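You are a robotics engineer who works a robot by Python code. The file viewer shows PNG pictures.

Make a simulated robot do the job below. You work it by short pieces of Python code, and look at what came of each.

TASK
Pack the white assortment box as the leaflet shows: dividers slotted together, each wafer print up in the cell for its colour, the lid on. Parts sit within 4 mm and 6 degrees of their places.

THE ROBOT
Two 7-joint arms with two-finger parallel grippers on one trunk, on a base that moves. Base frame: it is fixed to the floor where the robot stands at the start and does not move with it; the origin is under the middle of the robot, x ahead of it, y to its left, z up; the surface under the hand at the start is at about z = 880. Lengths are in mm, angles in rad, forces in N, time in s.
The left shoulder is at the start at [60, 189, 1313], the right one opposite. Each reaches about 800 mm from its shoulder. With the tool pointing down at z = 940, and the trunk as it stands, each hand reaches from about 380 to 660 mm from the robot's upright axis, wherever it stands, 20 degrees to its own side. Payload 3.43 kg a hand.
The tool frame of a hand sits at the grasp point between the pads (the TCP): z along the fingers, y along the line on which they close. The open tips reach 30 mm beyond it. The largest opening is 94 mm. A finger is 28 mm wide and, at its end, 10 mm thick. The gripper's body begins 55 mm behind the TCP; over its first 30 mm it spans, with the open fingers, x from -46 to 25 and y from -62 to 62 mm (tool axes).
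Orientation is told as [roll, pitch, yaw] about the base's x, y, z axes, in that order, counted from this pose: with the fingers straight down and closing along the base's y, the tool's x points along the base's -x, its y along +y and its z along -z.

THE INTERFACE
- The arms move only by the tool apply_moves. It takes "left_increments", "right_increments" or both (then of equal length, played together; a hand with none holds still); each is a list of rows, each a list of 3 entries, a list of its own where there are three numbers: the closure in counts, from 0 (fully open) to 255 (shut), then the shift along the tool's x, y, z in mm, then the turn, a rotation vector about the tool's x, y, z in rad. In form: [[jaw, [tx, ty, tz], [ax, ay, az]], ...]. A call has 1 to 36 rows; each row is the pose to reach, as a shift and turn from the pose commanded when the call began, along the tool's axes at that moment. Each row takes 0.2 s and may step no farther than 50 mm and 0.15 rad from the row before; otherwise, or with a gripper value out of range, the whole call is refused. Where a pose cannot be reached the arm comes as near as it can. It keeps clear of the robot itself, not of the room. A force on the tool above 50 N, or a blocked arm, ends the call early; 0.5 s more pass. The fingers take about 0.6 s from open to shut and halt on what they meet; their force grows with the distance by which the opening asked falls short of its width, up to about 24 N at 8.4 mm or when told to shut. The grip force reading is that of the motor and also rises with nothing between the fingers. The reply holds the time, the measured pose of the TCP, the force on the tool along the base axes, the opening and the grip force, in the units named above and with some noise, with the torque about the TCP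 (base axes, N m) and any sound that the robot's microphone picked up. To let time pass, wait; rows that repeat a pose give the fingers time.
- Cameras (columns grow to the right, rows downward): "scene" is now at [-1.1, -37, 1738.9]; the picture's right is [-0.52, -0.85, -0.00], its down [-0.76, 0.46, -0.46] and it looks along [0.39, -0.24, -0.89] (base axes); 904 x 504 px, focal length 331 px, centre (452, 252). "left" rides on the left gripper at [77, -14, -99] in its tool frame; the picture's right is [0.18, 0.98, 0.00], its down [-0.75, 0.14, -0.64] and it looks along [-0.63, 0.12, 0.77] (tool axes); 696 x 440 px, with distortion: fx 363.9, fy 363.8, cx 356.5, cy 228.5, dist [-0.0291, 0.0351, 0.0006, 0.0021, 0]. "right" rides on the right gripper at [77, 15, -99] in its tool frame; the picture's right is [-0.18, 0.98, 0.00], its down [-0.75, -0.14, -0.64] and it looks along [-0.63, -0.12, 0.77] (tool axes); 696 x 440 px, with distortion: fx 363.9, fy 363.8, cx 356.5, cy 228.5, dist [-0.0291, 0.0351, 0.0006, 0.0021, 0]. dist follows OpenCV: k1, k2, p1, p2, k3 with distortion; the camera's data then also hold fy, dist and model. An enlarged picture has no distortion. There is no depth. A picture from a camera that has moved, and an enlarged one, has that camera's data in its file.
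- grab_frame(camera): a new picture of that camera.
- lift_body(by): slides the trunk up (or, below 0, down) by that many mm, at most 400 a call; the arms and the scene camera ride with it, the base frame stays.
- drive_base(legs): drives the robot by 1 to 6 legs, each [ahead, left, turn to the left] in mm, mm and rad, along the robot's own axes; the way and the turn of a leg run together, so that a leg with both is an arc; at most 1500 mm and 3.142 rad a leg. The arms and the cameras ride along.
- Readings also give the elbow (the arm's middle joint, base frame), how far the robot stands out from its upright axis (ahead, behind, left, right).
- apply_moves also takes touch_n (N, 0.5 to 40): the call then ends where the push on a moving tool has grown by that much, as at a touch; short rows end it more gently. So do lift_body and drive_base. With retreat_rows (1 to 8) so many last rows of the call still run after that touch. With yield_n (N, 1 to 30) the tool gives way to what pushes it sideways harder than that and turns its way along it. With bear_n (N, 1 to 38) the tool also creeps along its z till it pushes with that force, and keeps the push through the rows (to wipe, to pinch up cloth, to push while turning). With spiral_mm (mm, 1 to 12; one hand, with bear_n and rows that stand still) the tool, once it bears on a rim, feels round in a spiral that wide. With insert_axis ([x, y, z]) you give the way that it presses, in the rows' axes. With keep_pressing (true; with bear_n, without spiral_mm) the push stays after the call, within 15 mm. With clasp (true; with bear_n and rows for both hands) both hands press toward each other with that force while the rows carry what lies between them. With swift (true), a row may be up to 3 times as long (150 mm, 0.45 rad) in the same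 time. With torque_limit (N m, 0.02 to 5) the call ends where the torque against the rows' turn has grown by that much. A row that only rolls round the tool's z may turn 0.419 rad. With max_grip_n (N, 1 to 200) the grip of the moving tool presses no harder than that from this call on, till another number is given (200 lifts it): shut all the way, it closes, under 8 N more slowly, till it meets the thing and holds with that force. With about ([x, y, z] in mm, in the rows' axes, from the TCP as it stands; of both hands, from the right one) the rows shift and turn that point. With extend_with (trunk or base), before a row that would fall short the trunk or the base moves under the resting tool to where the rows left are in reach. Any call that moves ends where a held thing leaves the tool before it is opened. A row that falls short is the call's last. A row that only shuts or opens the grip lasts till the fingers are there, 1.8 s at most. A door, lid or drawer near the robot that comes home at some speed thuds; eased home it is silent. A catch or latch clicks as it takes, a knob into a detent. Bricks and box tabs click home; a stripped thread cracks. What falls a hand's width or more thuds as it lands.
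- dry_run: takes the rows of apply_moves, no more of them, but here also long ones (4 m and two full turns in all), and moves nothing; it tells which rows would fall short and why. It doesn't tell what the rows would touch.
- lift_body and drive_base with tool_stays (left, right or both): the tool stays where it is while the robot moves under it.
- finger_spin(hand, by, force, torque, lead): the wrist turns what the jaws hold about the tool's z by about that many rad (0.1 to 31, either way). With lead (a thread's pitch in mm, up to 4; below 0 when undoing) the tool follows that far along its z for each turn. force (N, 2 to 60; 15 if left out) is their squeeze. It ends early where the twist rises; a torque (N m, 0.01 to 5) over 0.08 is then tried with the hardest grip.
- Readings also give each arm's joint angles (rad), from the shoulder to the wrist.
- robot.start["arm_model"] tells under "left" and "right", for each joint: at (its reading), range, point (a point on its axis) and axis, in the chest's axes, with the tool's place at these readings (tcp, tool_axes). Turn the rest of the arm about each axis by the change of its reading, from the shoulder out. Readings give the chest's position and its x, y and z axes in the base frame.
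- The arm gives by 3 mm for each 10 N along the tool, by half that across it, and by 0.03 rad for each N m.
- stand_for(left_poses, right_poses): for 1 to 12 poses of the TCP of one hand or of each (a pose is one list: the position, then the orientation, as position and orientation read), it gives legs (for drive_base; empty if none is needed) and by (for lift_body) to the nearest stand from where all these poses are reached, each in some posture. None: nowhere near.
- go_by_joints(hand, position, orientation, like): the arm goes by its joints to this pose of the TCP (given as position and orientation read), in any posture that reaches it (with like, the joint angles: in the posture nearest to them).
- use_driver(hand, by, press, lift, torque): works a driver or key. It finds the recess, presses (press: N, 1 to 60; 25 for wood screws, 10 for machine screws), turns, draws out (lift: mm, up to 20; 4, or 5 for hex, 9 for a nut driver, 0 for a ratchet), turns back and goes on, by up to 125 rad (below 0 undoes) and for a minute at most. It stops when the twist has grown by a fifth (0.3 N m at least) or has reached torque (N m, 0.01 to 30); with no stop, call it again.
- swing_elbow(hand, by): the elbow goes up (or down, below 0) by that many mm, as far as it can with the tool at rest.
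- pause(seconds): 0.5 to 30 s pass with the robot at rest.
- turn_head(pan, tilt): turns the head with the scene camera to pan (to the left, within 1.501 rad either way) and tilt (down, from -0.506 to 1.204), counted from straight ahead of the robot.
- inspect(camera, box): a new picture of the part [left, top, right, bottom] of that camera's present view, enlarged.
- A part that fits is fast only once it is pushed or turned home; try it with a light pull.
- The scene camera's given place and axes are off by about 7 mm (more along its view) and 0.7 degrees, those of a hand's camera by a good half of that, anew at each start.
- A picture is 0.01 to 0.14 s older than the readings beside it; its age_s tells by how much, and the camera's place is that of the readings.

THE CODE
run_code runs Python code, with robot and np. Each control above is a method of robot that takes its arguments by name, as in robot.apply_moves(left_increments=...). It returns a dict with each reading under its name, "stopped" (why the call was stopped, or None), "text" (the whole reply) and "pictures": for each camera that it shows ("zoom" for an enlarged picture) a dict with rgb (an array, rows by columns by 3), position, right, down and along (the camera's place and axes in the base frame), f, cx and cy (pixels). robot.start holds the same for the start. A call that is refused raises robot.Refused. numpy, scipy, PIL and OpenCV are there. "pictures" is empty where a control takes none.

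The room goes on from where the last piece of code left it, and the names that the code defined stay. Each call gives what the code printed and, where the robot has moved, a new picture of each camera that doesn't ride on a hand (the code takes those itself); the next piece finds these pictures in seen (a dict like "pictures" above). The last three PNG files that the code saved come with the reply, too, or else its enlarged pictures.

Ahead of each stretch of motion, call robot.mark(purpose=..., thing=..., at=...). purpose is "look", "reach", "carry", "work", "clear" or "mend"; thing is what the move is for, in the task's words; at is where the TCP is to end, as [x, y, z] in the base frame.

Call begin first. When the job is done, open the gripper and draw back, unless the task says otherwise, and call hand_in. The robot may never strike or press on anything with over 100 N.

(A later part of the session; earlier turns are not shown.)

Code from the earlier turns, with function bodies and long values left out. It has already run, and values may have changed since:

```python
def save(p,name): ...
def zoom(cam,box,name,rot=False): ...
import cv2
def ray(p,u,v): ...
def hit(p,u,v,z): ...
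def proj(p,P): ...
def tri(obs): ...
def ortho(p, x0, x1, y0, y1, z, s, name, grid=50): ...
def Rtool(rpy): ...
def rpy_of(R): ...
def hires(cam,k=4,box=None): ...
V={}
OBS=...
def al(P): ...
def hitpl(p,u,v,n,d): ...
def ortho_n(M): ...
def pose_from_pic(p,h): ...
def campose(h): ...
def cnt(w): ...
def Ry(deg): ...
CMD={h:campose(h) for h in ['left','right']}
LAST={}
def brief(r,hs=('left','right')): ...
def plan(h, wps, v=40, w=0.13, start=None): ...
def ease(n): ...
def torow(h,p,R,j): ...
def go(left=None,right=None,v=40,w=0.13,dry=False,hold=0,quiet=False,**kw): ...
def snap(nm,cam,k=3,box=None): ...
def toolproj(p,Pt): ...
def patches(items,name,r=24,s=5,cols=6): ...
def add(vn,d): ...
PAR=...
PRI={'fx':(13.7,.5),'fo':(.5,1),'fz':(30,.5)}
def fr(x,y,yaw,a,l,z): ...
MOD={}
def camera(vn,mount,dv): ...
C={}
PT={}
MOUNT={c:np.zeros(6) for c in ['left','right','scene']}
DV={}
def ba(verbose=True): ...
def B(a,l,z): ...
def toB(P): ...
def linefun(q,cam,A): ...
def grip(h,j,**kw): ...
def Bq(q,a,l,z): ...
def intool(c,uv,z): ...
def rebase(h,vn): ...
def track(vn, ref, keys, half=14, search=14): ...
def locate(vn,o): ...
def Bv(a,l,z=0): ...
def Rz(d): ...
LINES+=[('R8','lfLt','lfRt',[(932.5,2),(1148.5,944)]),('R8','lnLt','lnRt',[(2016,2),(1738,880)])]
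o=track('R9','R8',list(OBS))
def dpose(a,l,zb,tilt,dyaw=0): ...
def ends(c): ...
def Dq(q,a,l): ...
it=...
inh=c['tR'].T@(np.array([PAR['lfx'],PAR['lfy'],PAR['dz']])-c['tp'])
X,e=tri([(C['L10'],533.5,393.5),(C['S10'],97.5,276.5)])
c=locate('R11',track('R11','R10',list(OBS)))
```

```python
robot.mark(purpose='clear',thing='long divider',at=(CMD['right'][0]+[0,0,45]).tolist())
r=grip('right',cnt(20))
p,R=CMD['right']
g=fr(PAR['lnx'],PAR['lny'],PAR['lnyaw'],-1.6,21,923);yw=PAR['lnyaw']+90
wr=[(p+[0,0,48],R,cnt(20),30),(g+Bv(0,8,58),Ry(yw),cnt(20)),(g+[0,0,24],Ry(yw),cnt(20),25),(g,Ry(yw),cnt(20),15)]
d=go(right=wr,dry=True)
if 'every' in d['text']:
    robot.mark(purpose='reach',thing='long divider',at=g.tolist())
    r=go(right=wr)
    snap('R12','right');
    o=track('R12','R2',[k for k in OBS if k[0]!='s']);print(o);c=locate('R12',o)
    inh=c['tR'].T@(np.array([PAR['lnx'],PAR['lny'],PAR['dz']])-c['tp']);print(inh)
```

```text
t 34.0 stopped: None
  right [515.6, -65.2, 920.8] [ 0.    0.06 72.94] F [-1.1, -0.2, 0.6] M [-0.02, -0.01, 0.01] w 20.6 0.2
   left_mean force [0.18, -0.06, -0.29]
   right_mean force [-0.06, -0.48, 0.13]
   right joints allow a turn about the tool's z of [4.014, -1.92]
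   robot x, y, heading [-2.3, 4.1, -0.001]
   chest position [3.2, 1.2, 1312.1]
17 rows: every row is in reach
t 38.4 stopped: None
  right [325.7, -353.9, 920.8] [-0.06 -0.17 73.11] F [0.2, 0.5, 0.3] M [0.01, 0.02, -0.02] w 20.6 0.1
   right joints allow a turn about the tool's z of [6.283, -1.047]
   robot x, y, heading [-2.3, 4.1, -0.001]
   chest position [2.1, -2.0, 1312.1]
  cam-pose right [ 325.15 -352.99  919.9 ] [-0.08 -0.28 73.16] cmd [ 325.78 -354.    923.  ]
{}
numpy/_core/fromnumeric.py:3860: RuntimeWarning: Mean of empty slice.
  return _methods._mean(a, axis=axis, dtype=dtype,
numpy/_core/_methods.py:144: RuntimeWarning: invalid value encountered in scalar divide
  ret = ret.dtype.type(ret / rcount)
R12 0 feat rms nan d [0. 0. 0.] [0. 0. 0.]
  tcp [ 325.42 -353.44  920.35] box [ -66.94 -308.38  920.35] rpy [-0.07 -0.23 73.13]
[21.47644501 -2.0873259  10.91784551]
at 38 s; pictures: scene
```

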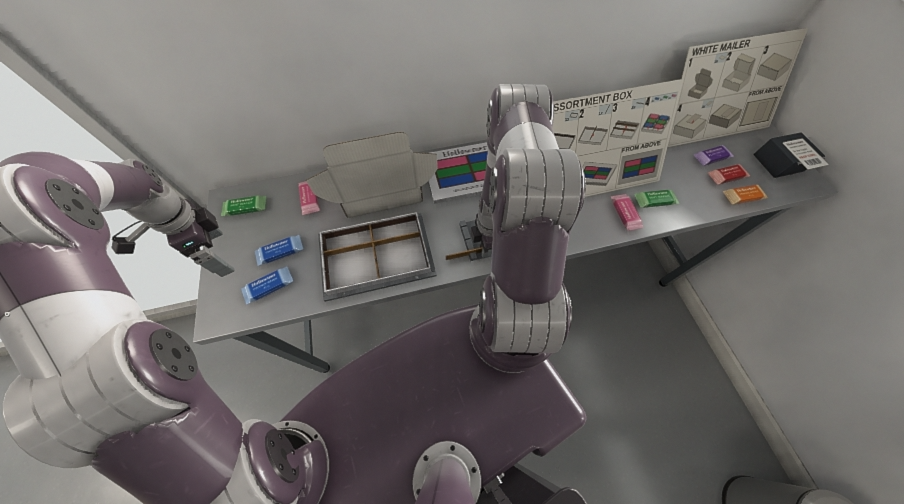

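View /workdir/runs/start0/R12.png

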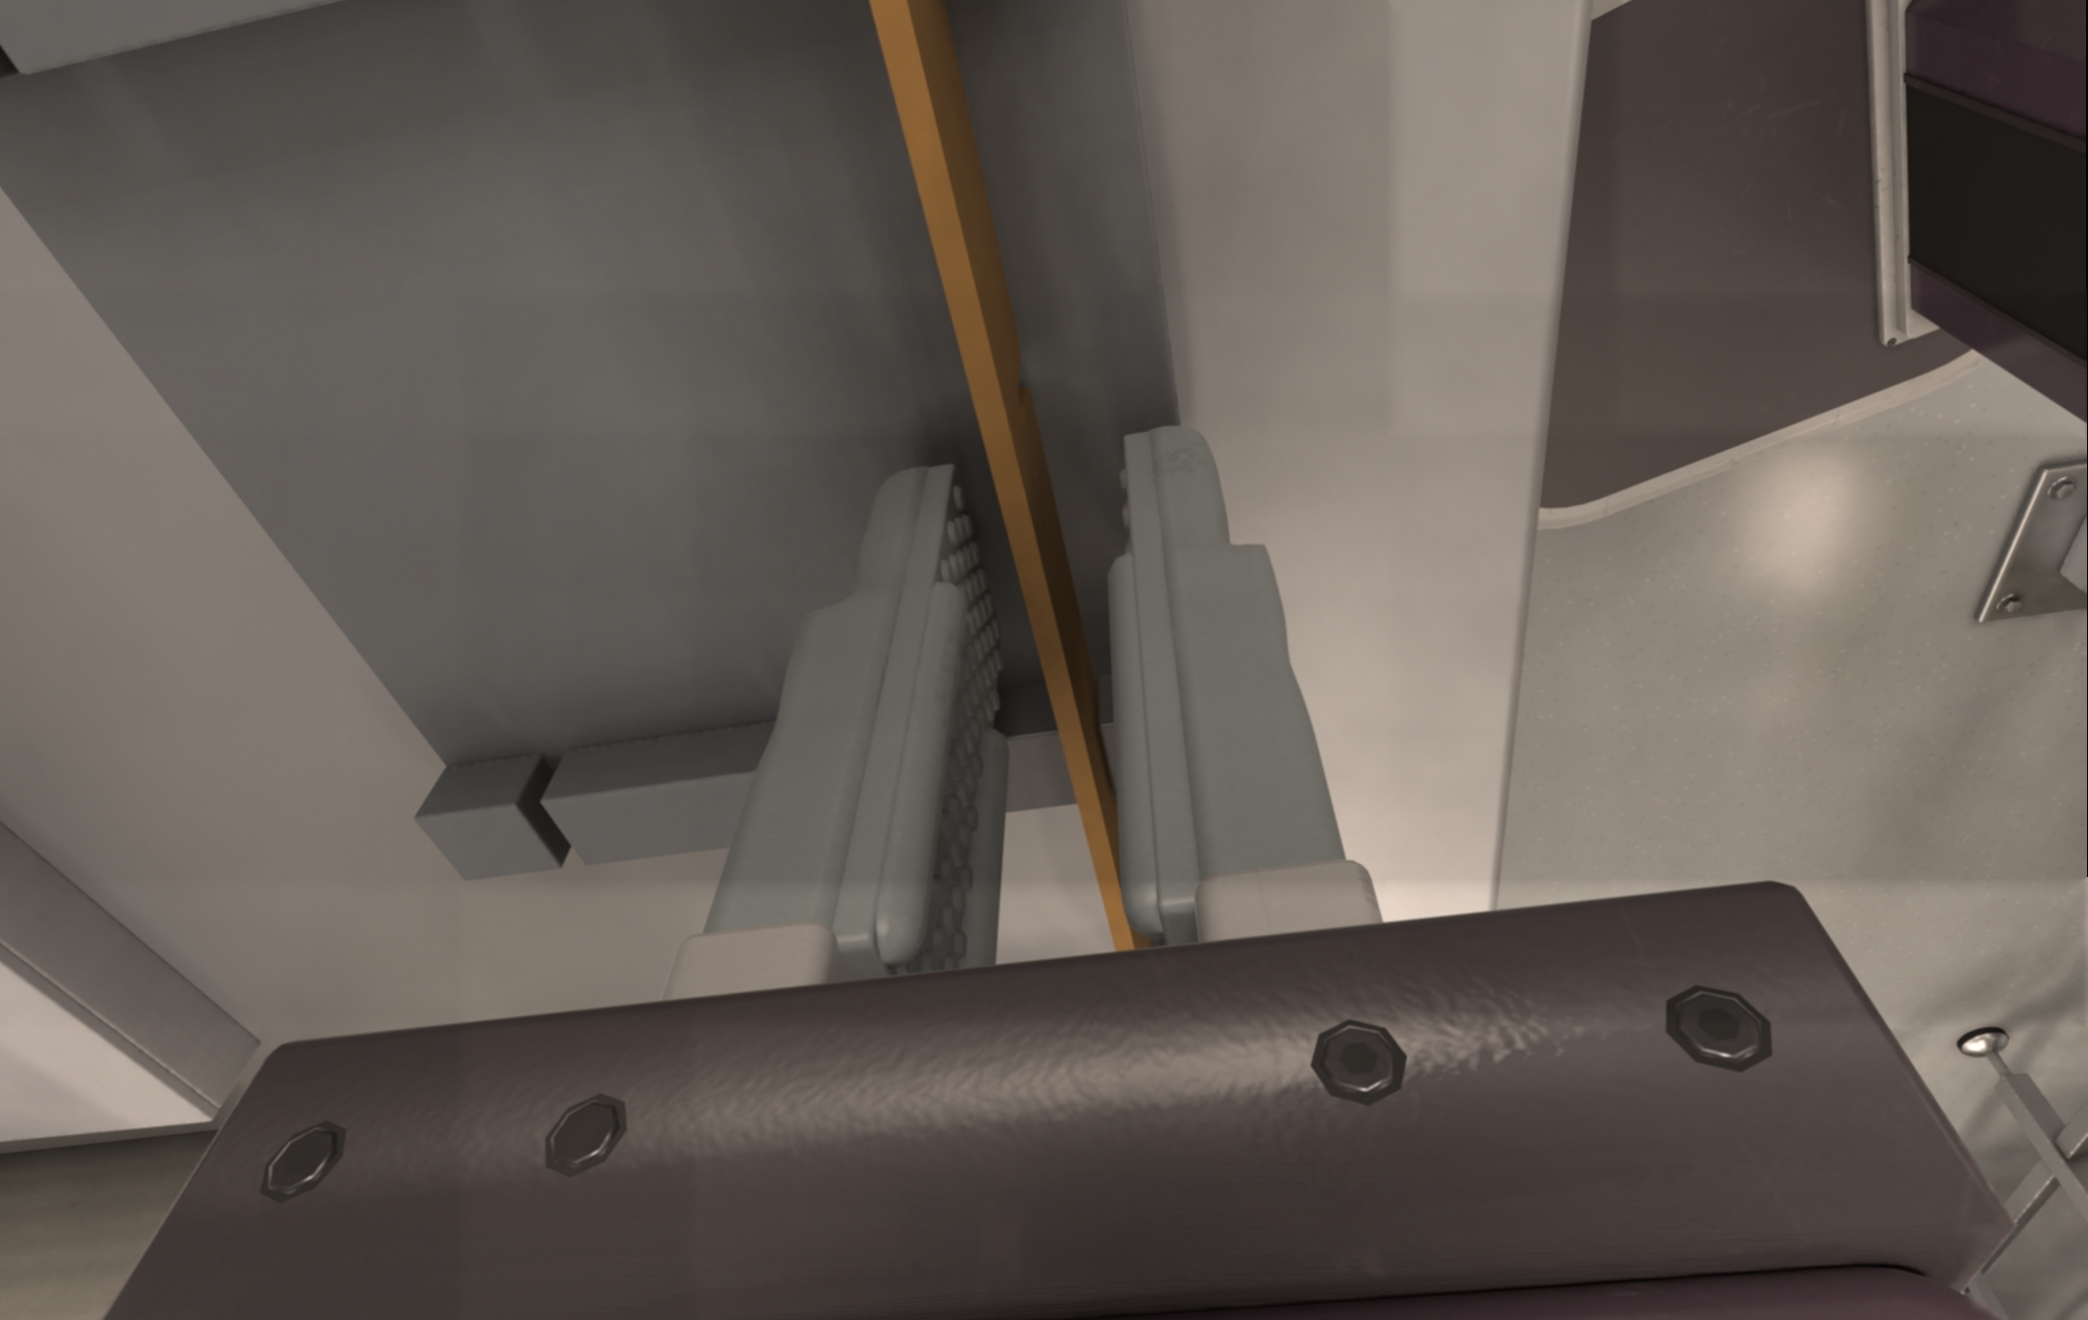

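```python
add('R12',{'rk6':(466,880),'rk2':(21,73),'rk7':(414,819)});add('R1',{'rk7':(861,507)})
LINES+=[('R12','lnLt','lnRt',[(886.5,2),(1125.5,946)])]
ba(False);c=C['R12'];print(c['tR'].T@(np.array([PAR['lnx'],PAR['lny'],PAR['dz']])-c['tp']))
p,R=CMD['right']; p2=p+R@[0,-1.4,0]
r=go(right=[(p2,R,225,2),(p2,R,255,2)],hold=1)
snap('R13','right');o=track('R13','R12',list(OBS));c=locate('R13',o)
inh=c['tR'].T@(np.array([PAR['lnx'],PAR['lny'],PAR['dz']])-c['tp']);print('inh',inh)
if r['stopped'] is None and 1<r['right_grip_width']<4:
    p,R=CMD['right']
    robot.mark(purpose='carry',thing='long divider',at=dpose(-29.5,0,884.6,0)[0].tolist())
    r=go(right=[(p+[0,0,20],R,255,15),(p+[0,0,50],R,255,25),(*dpose(-29.5,-12,940,1.5),255),(*dpose(-29.5,-1.5,925,1.5),255,10)])
    snap('R14','right');snap('L14','left',4,[200,150,420,330]);snap('S14','scene',5,[300,190,481,310]);
    o=track('R14','R10',list(OBS));print(o);c=locate('R14',o);ends(c)
```

```text
chi2 142.0 dof 357
out [(('sS1', 'R1'), [0.1, 3.2])]
[21.98253711 -1.67566058 11.33701565]
t 39.0 stopped: None
  right [327.6, -354.3, 919.5] [ 0.   -0.17 73.11] F [-0.5, 0.4, -0.4] M [0.01, -0.02, 0.01] w 2.2 24.0
   left_mean force [-0.12, -0.05, -0.25]
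   right_mean force [0.4, -0.35, -0.18]
   right joints allow a turn about the tool's z of [6.283, -1.047]
   robot x, y, heading [-2.3, 4.1, -0.001]
   chest position [2.1, -1.9, 1312.1]
  cam-pose right [ 327.16 -353.51  921.75] [-0.12 -0.24 73.11] cmd [ 327.12 -354.41  923.  ]
R13 3 feat rms 0.28 d [0.21 0.97 0.35] [ 0.05 -0.03 -0.03]
  tcp [ 327.59 -352.94  920.97] box [ -64.92 -307.25  920.97] rpy [-0.08 -0.26 73.08]
inh [22.71382146 -0.12270095 11.56895736]
t 43.3 stopped: None
  right [457.0, -47.9, 960.1] [ 0.    1.26 73.05] F [0.1, 0.8, 1.1] M [0.02, -0.02, -0.04] w 2.2 24.2
   right joints allow a turn about the tool's z of [3.84, -2.094]
   robot x, y, heading [-2.3, 4.1, -0.001]
   chest position [3.4, 1.1, 1313.5]
  cam-pose right [455.93 -48.15 960.52] [-0.02  1.12 72.91] cmd [456.99 -47.95 960.7 ]
{'mNLb': (288.42143606086756, 728.1552301001974), 'wRf': (351.5460859136298, 392.62430368821384), 'wRn': (1408.1444963201766, 193.72711674341122), 'cLn': (1403.8508927818034, 828.6559109744543), 'DF': (260.5763691743865, 477.59158291152596), 'Dno': (1059.6361545070777, 343.20281619181543), 'Dfi': (671.032430510671, 392.93918386028537)}
R14 7 feat rms 5.53 d [ 0.18 -0.95  0.83] [-0.1   0.27  0.18]
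  tcp [456.64 -48.97 961.14] box [-29.54  21.08 961.14] rpy [ 0.22  1.36 73.16]
   end 138.5 [ -29.63 -140.96  928.67]
   end 0 [-29.67  -2.49 925.38]
   end -138.5 [-29.71 135.97 922.09]
at 43 s; pictures: scene, L14.png, S14.png
```

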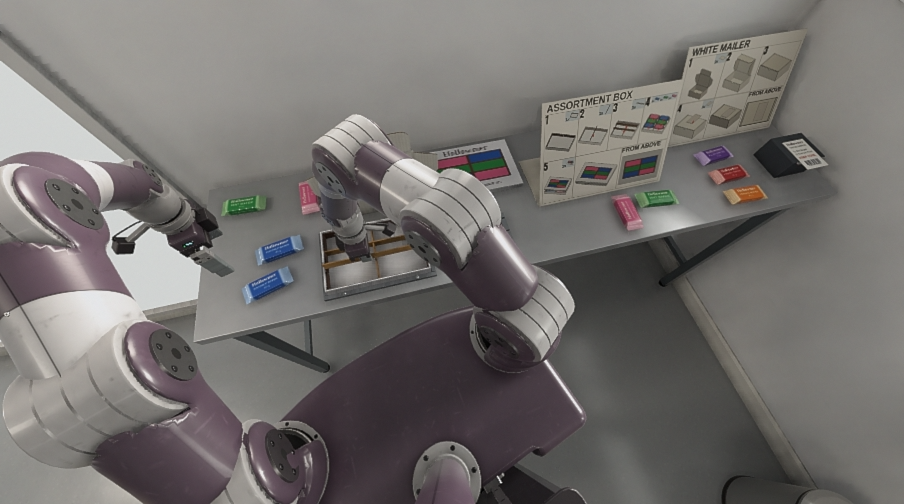

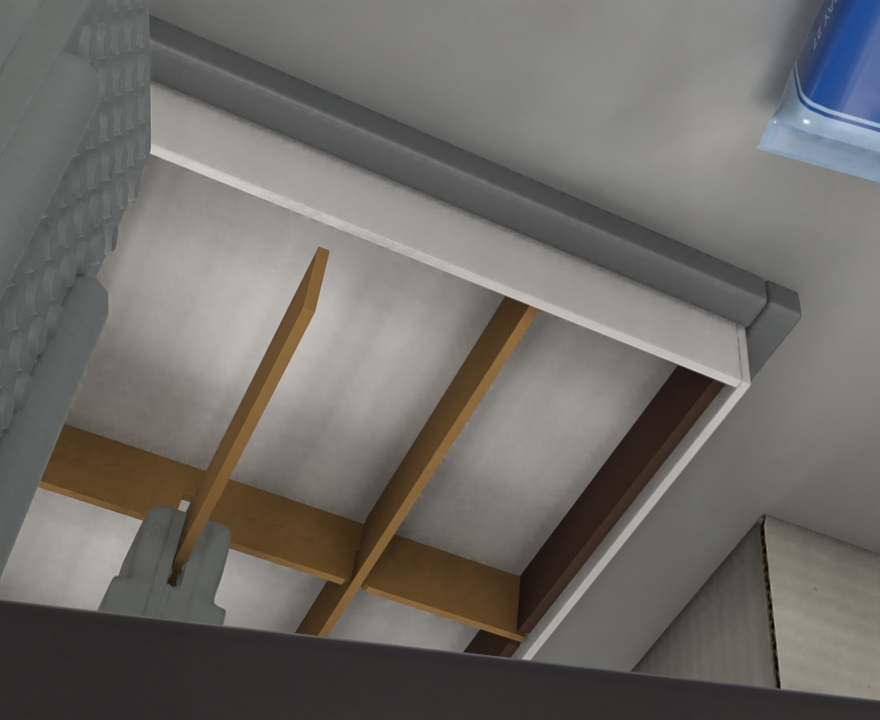

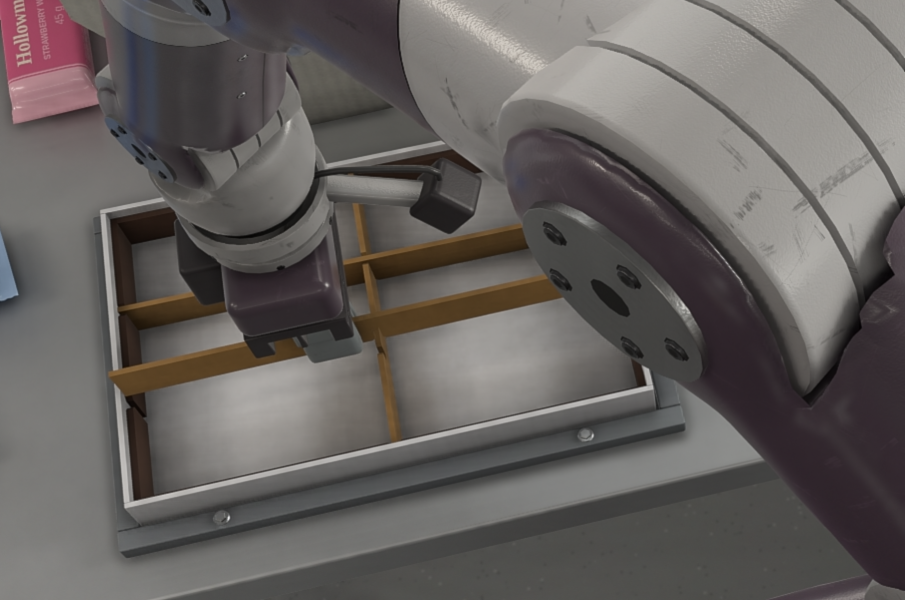

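View /workdir/runs/start0/R14.png

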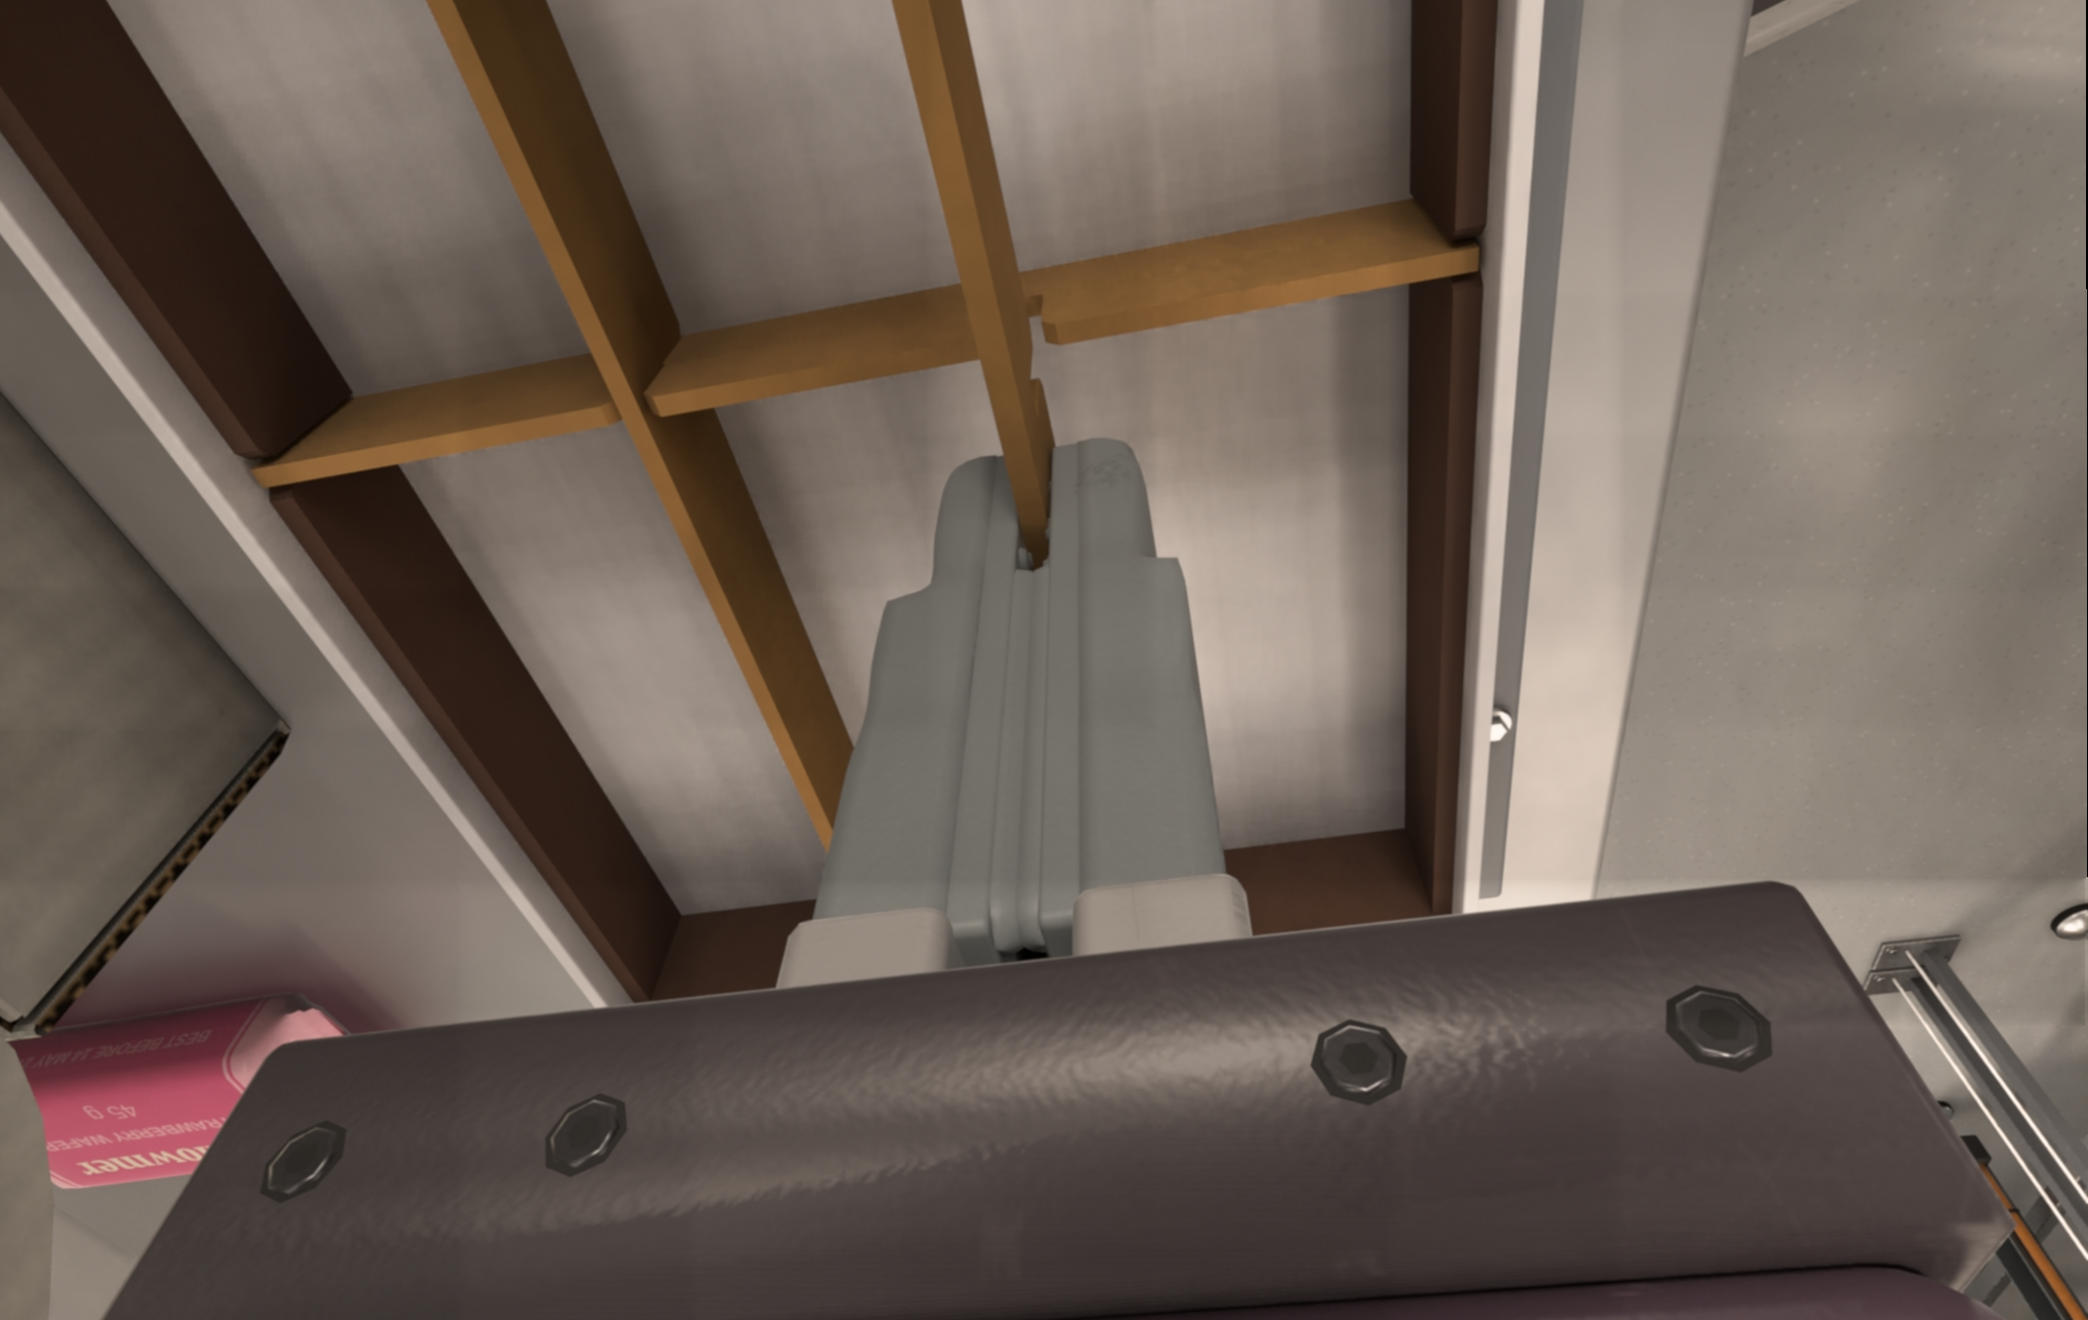

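```python
o={'wRf':(352,394),'wRn':(1409,194),'cLn':(1405,828),'cLf':(681,915),'DF':(259,478),'DN':(1479,258),'Dno':(1058,344),'Dfi':(662,416)}
c=locate('R14',o);ends(c)
cen=toB(c['tp']+c['tR']@[inh[0],0,inh[2]+PAR['dh']]);ea=-29.5-cen[0];el=-1.5-cen[1];print(ea,el)
if abs(ea)<1.2 and abs(el)<1.8:
    a=-29.5+0.6*ea;el=0.8*el
    robot.mark(purpose='work',thing='long divider',at=dpose(-29.5,0,884.6,0)[0].tolist())
    r=go(right=[(*dpose(a,el-1.5,918.5,1.5),255,3),(*dpose(a,el+.5,916,1.4),255,2),(*dpose(a,el+.4,912,0.2),255,1.5),(*dpose(a,el,905,0.1),255,1.8),(*dpose(a,el,889,0.1),255,4),(*dpose(a,el,882,0.1),255,2)],touch_n=9)
    zoom('scene',[300,190,481,310],'s.png');zoom('left',[200,150,420,330],'z1.png')
    save(robot.grab_frame(camera='right')['pictures']['right'],'r.png')
```

```text
R14 8 feat rms 0.88 d [-0.37 -1.21 -0.2 ] [ 0.08  0.04 -0.06]
  tcp [456.1  -49.23 960.11] box [-29.98  20.67 960.11] rpy [ 0.05  1.12 72.93]
   end 138.5 [ -30.63 -141.23  926.98]
   end 0 [-30.11  -2.75 924.26]
   end -138.5 [-29.58 135.72 921.54]
0.6054781543848442 1.253643388100551
t 47.9 stopped: stopped in row 19 (right hand): the force on the tool changed by as much as was asked; the commanded pose now lies on the row's line, as far along as the tool got
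  right [458.8, -46.0, 920.3] [-0.17 -0.11 72.88] F [0.2, -1.1, 0.4] M [0.04, -0.02, -0.03] w 2.2 24.0
   right joints allow a turn about the tool's z of [3.84, -1.92]
   robot x, y, heading [-2.3, 4.1, -0.001]
   chest position [3.5, 0.8, 1313.4]
   stopped in row 19 (right hand) the force on the tool changed by as much as was asked; the commanded pose now lies on the row's line, as far along as the tool got
  cam-pose right [456.98 -45.49 920.17] [-0.13 -0.18 73.  ] cmd [456.98 -45.49 920.17]
at 48 s; pictures: scene, s.png, z1.png, r.png
```

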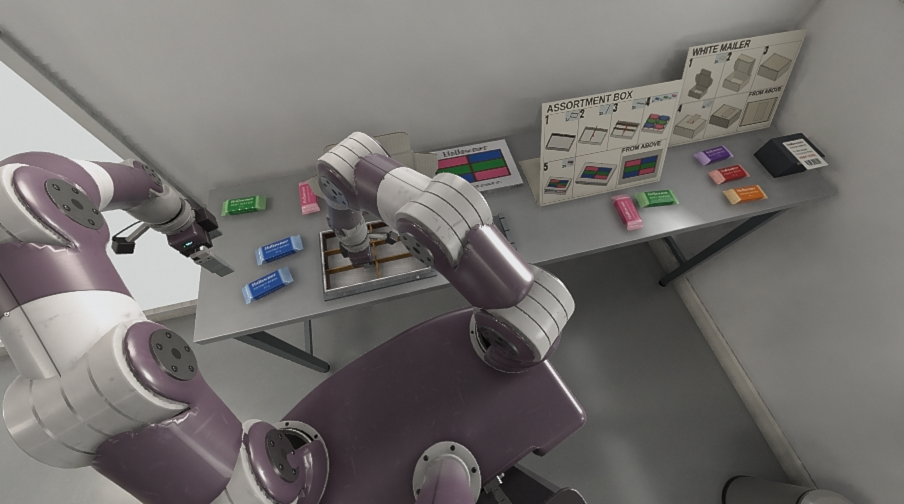

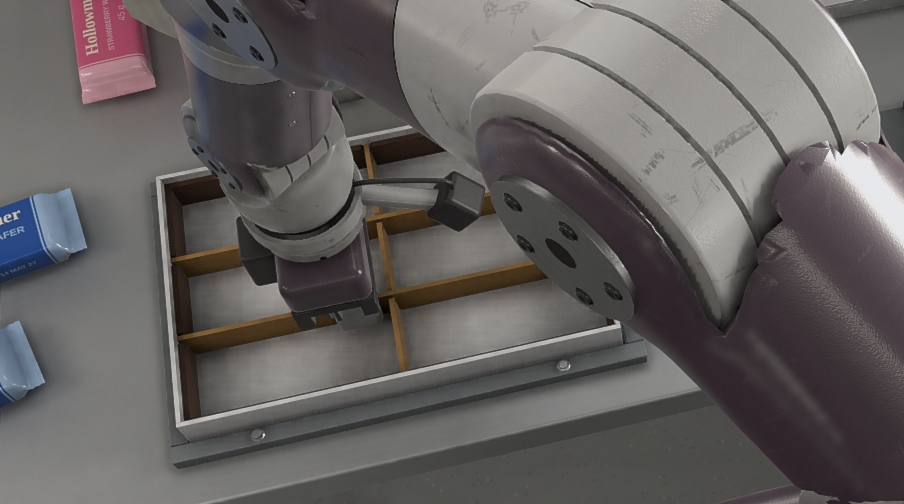

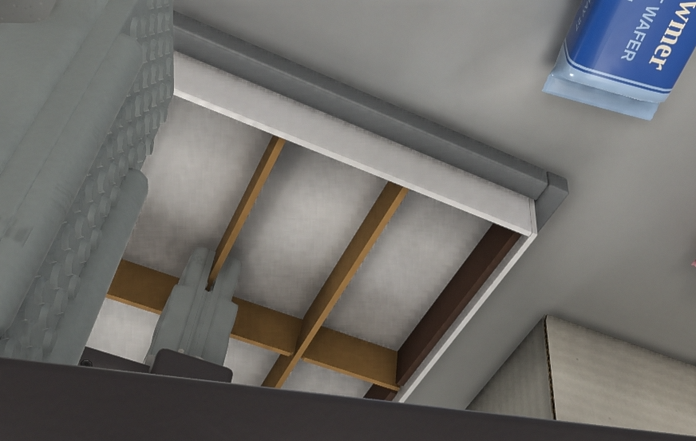

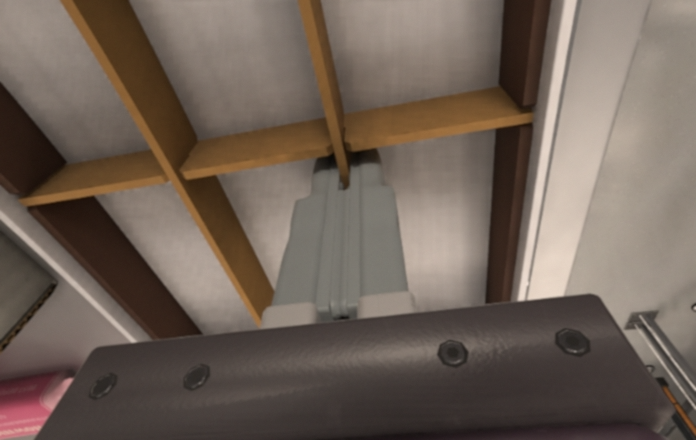

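```python
def sweep(c1,c2,cen,ang,zs,hl=35,hw=18):
    u=np.array([np.cos(np.radians(ang)),np.sin(np.radians(ang))]);v=np.array([-u[1],u[0]])
    A,Bb=np.meshgrid(np.arange(-hl,hl,.4),np.arange(-hw,hw,.4));out=[]
    for z in zs:
        P=np.concatenate([np.array(cen[:2])+A[...,None]*u+Bb[...,None]*v,np.full(A.shape+(1,),z)],-1);im=[]
        for c in (c1,c2):
            uv=proj(c,P).astype(np.float32);g=cv2.remap(c['rgb'],uv[...,0],uv[...,1],cv2.INTER_LINEAR).astype(float).mean(-1);im.append((g-g.mean())/g.std())
        out.append((im[0]*im[1]).mean())
    i=int(np.argmax(out));return zs[i],out[i]
print('top',sweep(C['L1'],C['S1'],(630.4,155.1),83.6,np.arange(895,910,.2)),sweep(C['L1'],C['S1'],(541.7,212),89.6,np.arange(895,910,.2)),sweep(C['L1'],C['L0'],(630.4,145),83.6,np.arange(895,910,.2),hl=28))
zc=np.mean([PT[k][2] for k in ['bB1','bB2','bB3','bB4','bA3','bA4']]);print('crimp',zc)
def wafer(c,pts,z=None):
    P=np.array([hit(c,*uv,z or zc) for uv in pts]);cen=P.mean(0);d=(P[0]+P[1]-P[2]-P[3])/2
    print(cen.round(1),'box',toB(cen).round(1),'len',np.linalg.norm(d).round(1),'w',np.linalg.norm(P[0]-P[1]).round(1),np.linalg.norm(P[2]-P[3]).round(1),'ang',np.degrees(np.arctan2(d[1],d[0])).round(2))
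    return cen,np.degrees(np.arctan2(d[1],d[0]))
WF={}
WF['bA']=wafer(C['S1'],[OBS[k]['S1'] for k in ['bA1','bA2','bA3','bA4']])
WF['bB']=wafer(C['S1'],[OBS[k]['S1'] for k in ['bB1','bB2','bB3','bB4']]);wafer(C['L1'],[OBS[k]['L1'] for k in ['bB1','bB2','bB3','bB4']])
WF['gL']=wafer(C['S1'],[(106,530),(114,460),(330,429),(326,498)])
print([hit(C['S1'],*uv,zc).round(1) for uv in [(598,504),(511,524),(493,365)]])
print('table back',[toB(hit(C['S1'],*uv,881.5)).round(1) for uv in [(46,403),(600,300),(1140,202),(1430,150)]])
print('table front',[toB(hit(C['S1'],*uv,881.5)).round(1) for uv in [(440,1046),(1450,818)]])
print('lid',[toB(MOD['lid'+k](PAR)).round(1) for k in ['NL','FL','FR','NR']],'mailer',toB(PT['mNRb']).round(1),toB(PT['mNLb']).round(1),toB(hit(C['R1'],253,871,881.5)).round(1))
print('robot',toB(np.array([0,0,0.])))
snap('S15','scene',4,[420,80,760,250]);C['S15']=camera('S15',MOUNT,np.zeros(6))
```

```text
top (np.float64(906.8000000000027), np.float64(0.8242523464941688)) (np.float64(906.8000000000027), np.float64(0.9265297097631686)) (np.float64(906.0000000000025), np.float64(0.7677974287054267))
crimp 892.9533686913829
[541.8 216.7 893. ] box [-25.1 300.1 893. ] len 128.4 w 51.2 51.7 ang 89.91
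[630.9 155.7 893. ] box [ 77.9 267.5 893. ] len 128.6 w 52.1 51.7 ang 82.99
[630.8 155.9 893. ] box [ 77.8 267.6 893. ] len 127.4 w 51.8 52.1 ang 83.5
[837.7 201.3 893. ] box [262.6 371.1 893. ] len 129.9 w 53.1 53.4 ang 69.66
[array([700.1,   7.4, 893. ]), array([713.3,  58.1, 893. ]), array([836.9,  26.9, 893. ])]
table back [array([360.7, 487.6, 881.5]), array([361.7, 136.8, 881.5]), array([ 360.5, -231.4,  881.5]), array([ 359.3, -440.7,  881.5])]
table front [array([-132.1,  252.5,  881.5]), array([-135.9, -302.8,  881.5])]
lid [array([ 135.7, -201.7,  899.7]), array([ 332.3, -203.5,  899.7]), array([ 329.8, -495.5,  899.7]), array([ 133.2, -493.8,  899.7])] mailer [ 153.2 -169.2  882.2] [148.6  67.  881. ] [ 307.4 -167.   881.5]
robot [-480.7645115   -64.44216371    0.        ]
at 48 s; pictures: S15.png
```

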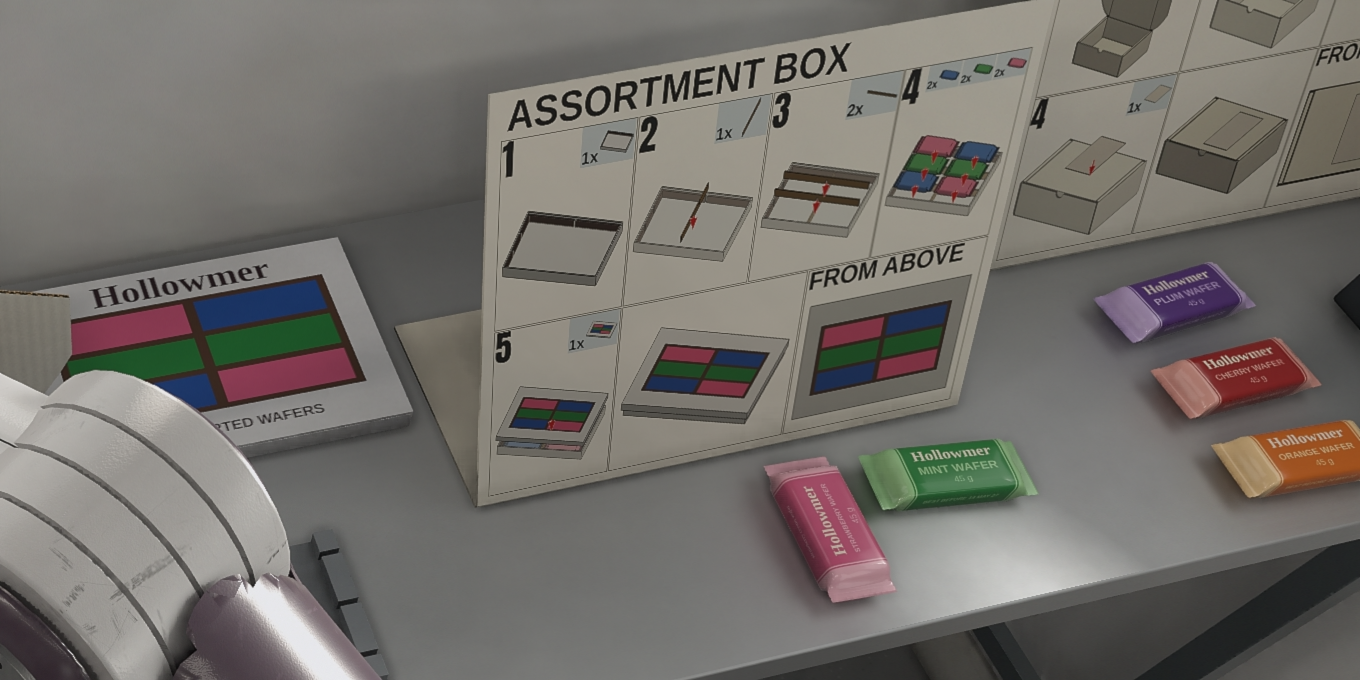

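```python
CMD['right']=((np.array(LAST['right_position'])+CMD['right'][0])/2,Ry(PAR['byaw']+90))
robot.mark(purpose='clear',thing='long divider',at=[300,-400,1100])
r=grip('right',cnt(20))
p,R=CMD['right']
cen,ang=WF['bA'];g=np.array([cen[0],cen[1],926]);yw=ang-180
wr=[(p+[0,0,45],R,cnt(20),25),([300,-400,1100],Ry(0),0)]
wl=[(g+[0,0,35],Ry(yw),cnt(70),20),(g,Ry(yw),cnt(68),10)]
d=go(wl,wr,dry=True)
if 'every' in d['text']:
    robot.mark(purpose='reach',thing='blue wafer',at=g.tolist())
    r=go(wl,wr)
    snap('L16','left',2);snap('R16','right',2)
```

```text
t 48.8 stopped: None
  right [459.3, -46.1, 919.9] [-0.17  0.   72.88] F [-0.2, 0.0, 0.4] M [0.01, 0.02, 0.01] w 20.5 0.0
   left_mean force [-0.2, 0.48, 0.02]
   right_mean force [0.36, -0.54, 0.05]
   right joints allow a turn about the tool's z of [3.84, -1.92]
   robot x, y, heading [-2.3, 4.1, -0.001]
   chest position [3.4, 1.1, 1313.5]
18 rows: every row is in reach
t 53.4 stopped: None
  left [540.4, 217.1, 927.6] [ -0.29  -0.11 -89.95] F [0.0, -0.3, 0.6] M [0.05, 0.04, -0.01] w 69.0 0.1
  right [300.6, -398.9, 1099.4] [ 0.11 -0.11  0.06] F [0.9, 0.4, 0.1] M [-0.02, 0.01, 0.01] w 92.7 0.1
   left joints allow a turn about the tool's z of [1.396, -4.538]
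   right joints allow a turn about the tool's z of [3.665, -2.269]
   robot x, y, heading [-2.3, 4.1, -0.001]
   chest position [2.1, -1.0, 1311.7]
  cam-pose left [540.97 217.22 926.71] [ -0.17  -0.11 -89.95] cmd [541.78 216.74 926.  ]
  cam-pose right [ 298.63 -398.52 1098.13] [ 0.16 -0.2  -0.07] cmd [ 300. -400. 1100.]
at 53 s; pictures: scene, L16.png, R16.png
```

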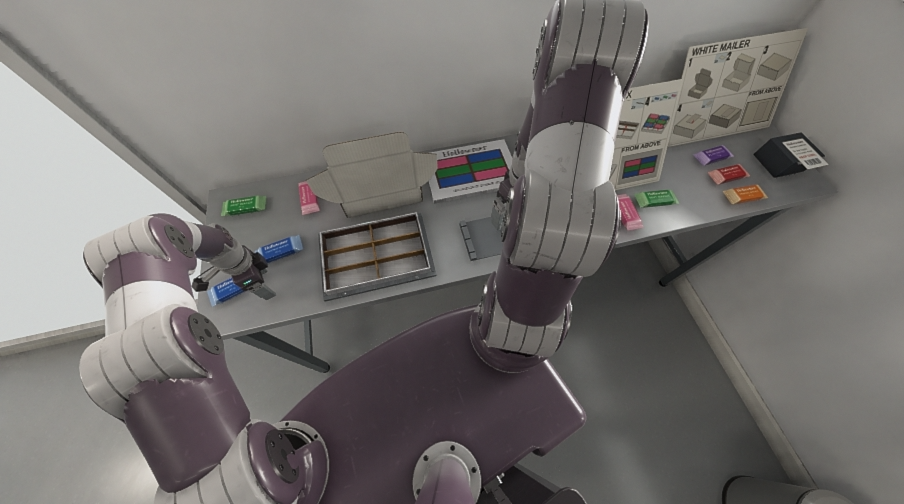

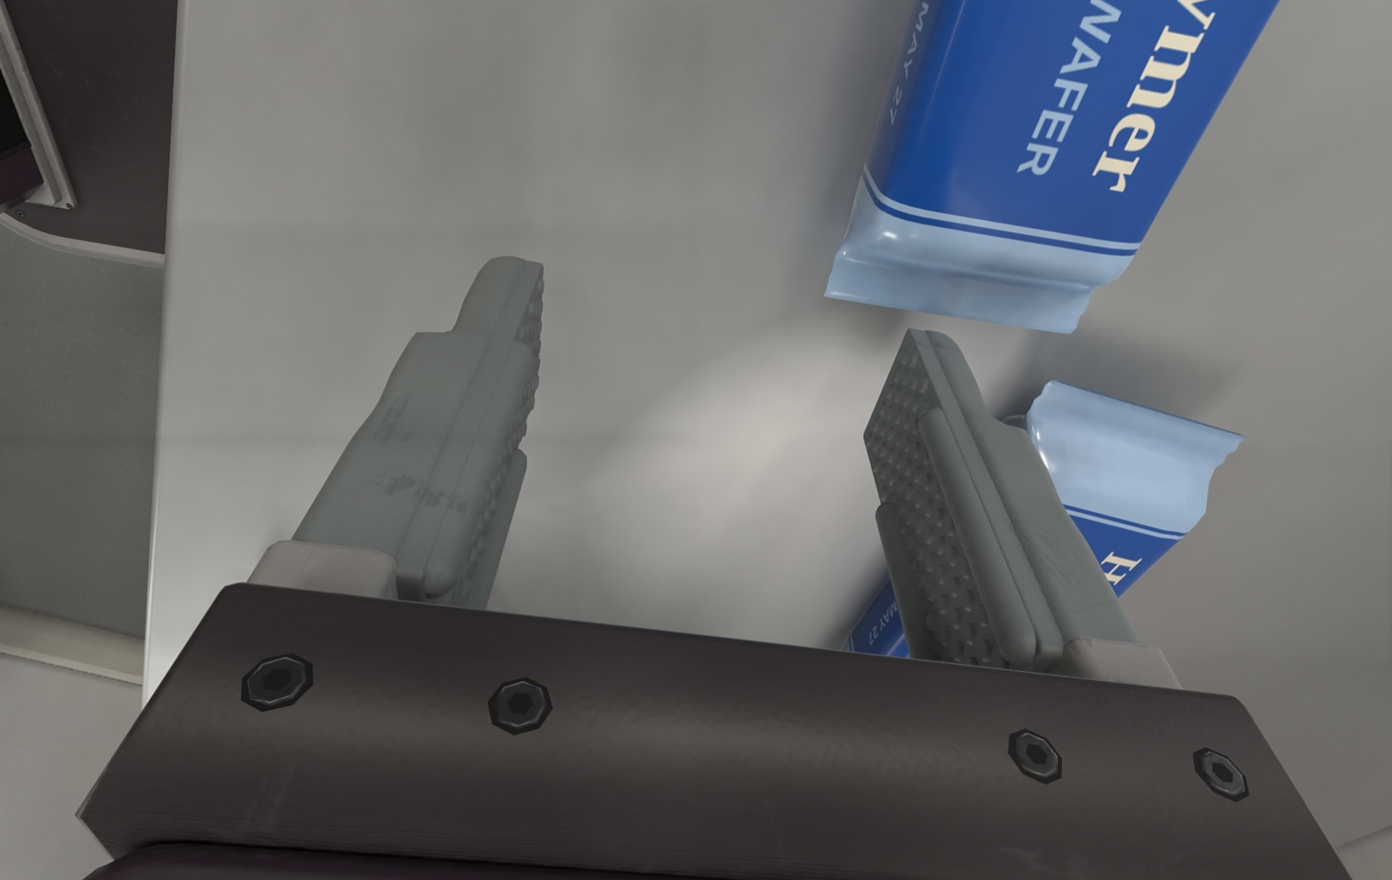

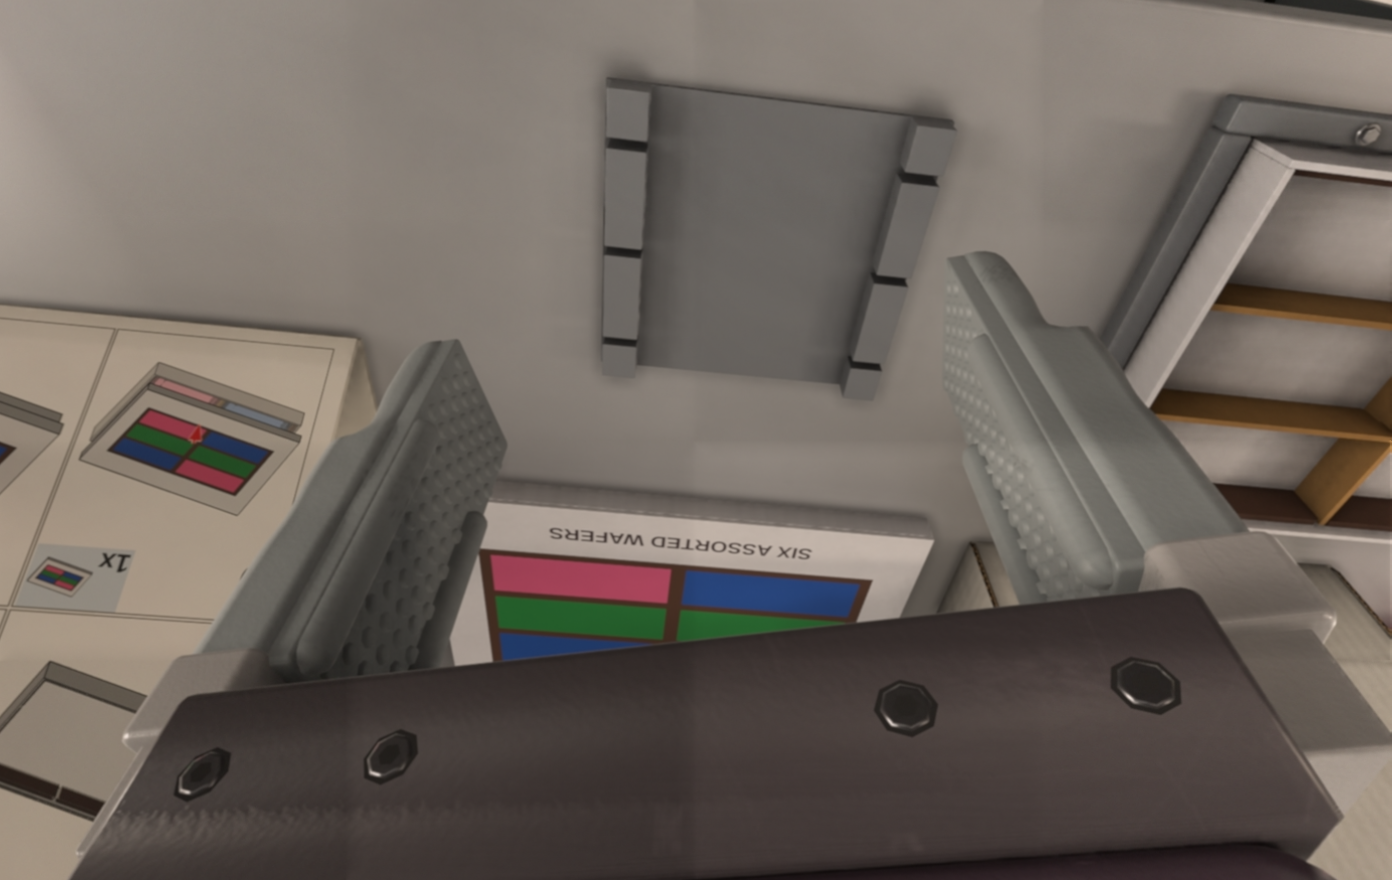

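```python
c=locate('L16',{'bB1':(1049,380),'bB2':(1245,436)})
p4=hit(c,824,295,zc);p3=hit(c,1076,333,zc);print(p4,p3,np.linalg.norm(p3-p4))
d=p3-p4;ang=np.degrees(np.arctan2(d[1],d[0]))+90;cen=(p3+p4)/2+64*np.array([np.cos(np.radians(ang)),np.sin(np.radians(ang)),0]);print(cen,ang,toB(cen))
snap('S16','scene',5,[190,170,450,320]);C['S16']=locate('S16',track('S16','S1',['NR','NL','FL','FR','BL','BR','gL3','gL4','pL4','bB3','bB4','mNLb','mNRb']))
ortho(c,540,680,180,330,906.5,6,'o1.png',20)
g=np.array([cen[0],cen[1],925.5])
p,R=CMD['left'];wl=[(p+[0,0,22],R,cnt(70),15),(g+[0,0,22],Ry(ang-180),cnt(70),25),(g,Ry(ang-180),cnt(68),10)]
go(wl,dry=True);
```

```text
L16 2 feat rms 0.24 d [ 0.27 -0.4   0.43] [-0.   -0.01 -0.02]
  tcp [540.95 216.76 927.58] box [-25.88 299.84 927.58] rpy [ -0.22  -0.12 -89.97]
[559.3689475  231.62407205 892.95336869] [612.52337536 233.38346224 892.95336869] 53.18353744494517
[583.82894664 296.46873726 892.95336869] 91.89577514429871 [ -7.960338   388.55470673 892.95336869]
S16 13 feat rms 1.06 d [-0.29 -0.34  0.2 ] [ 0. -0. -0.]
9 rows: every row is in reach
at 53 s; pictures: scene, S16.png, o1.png
```

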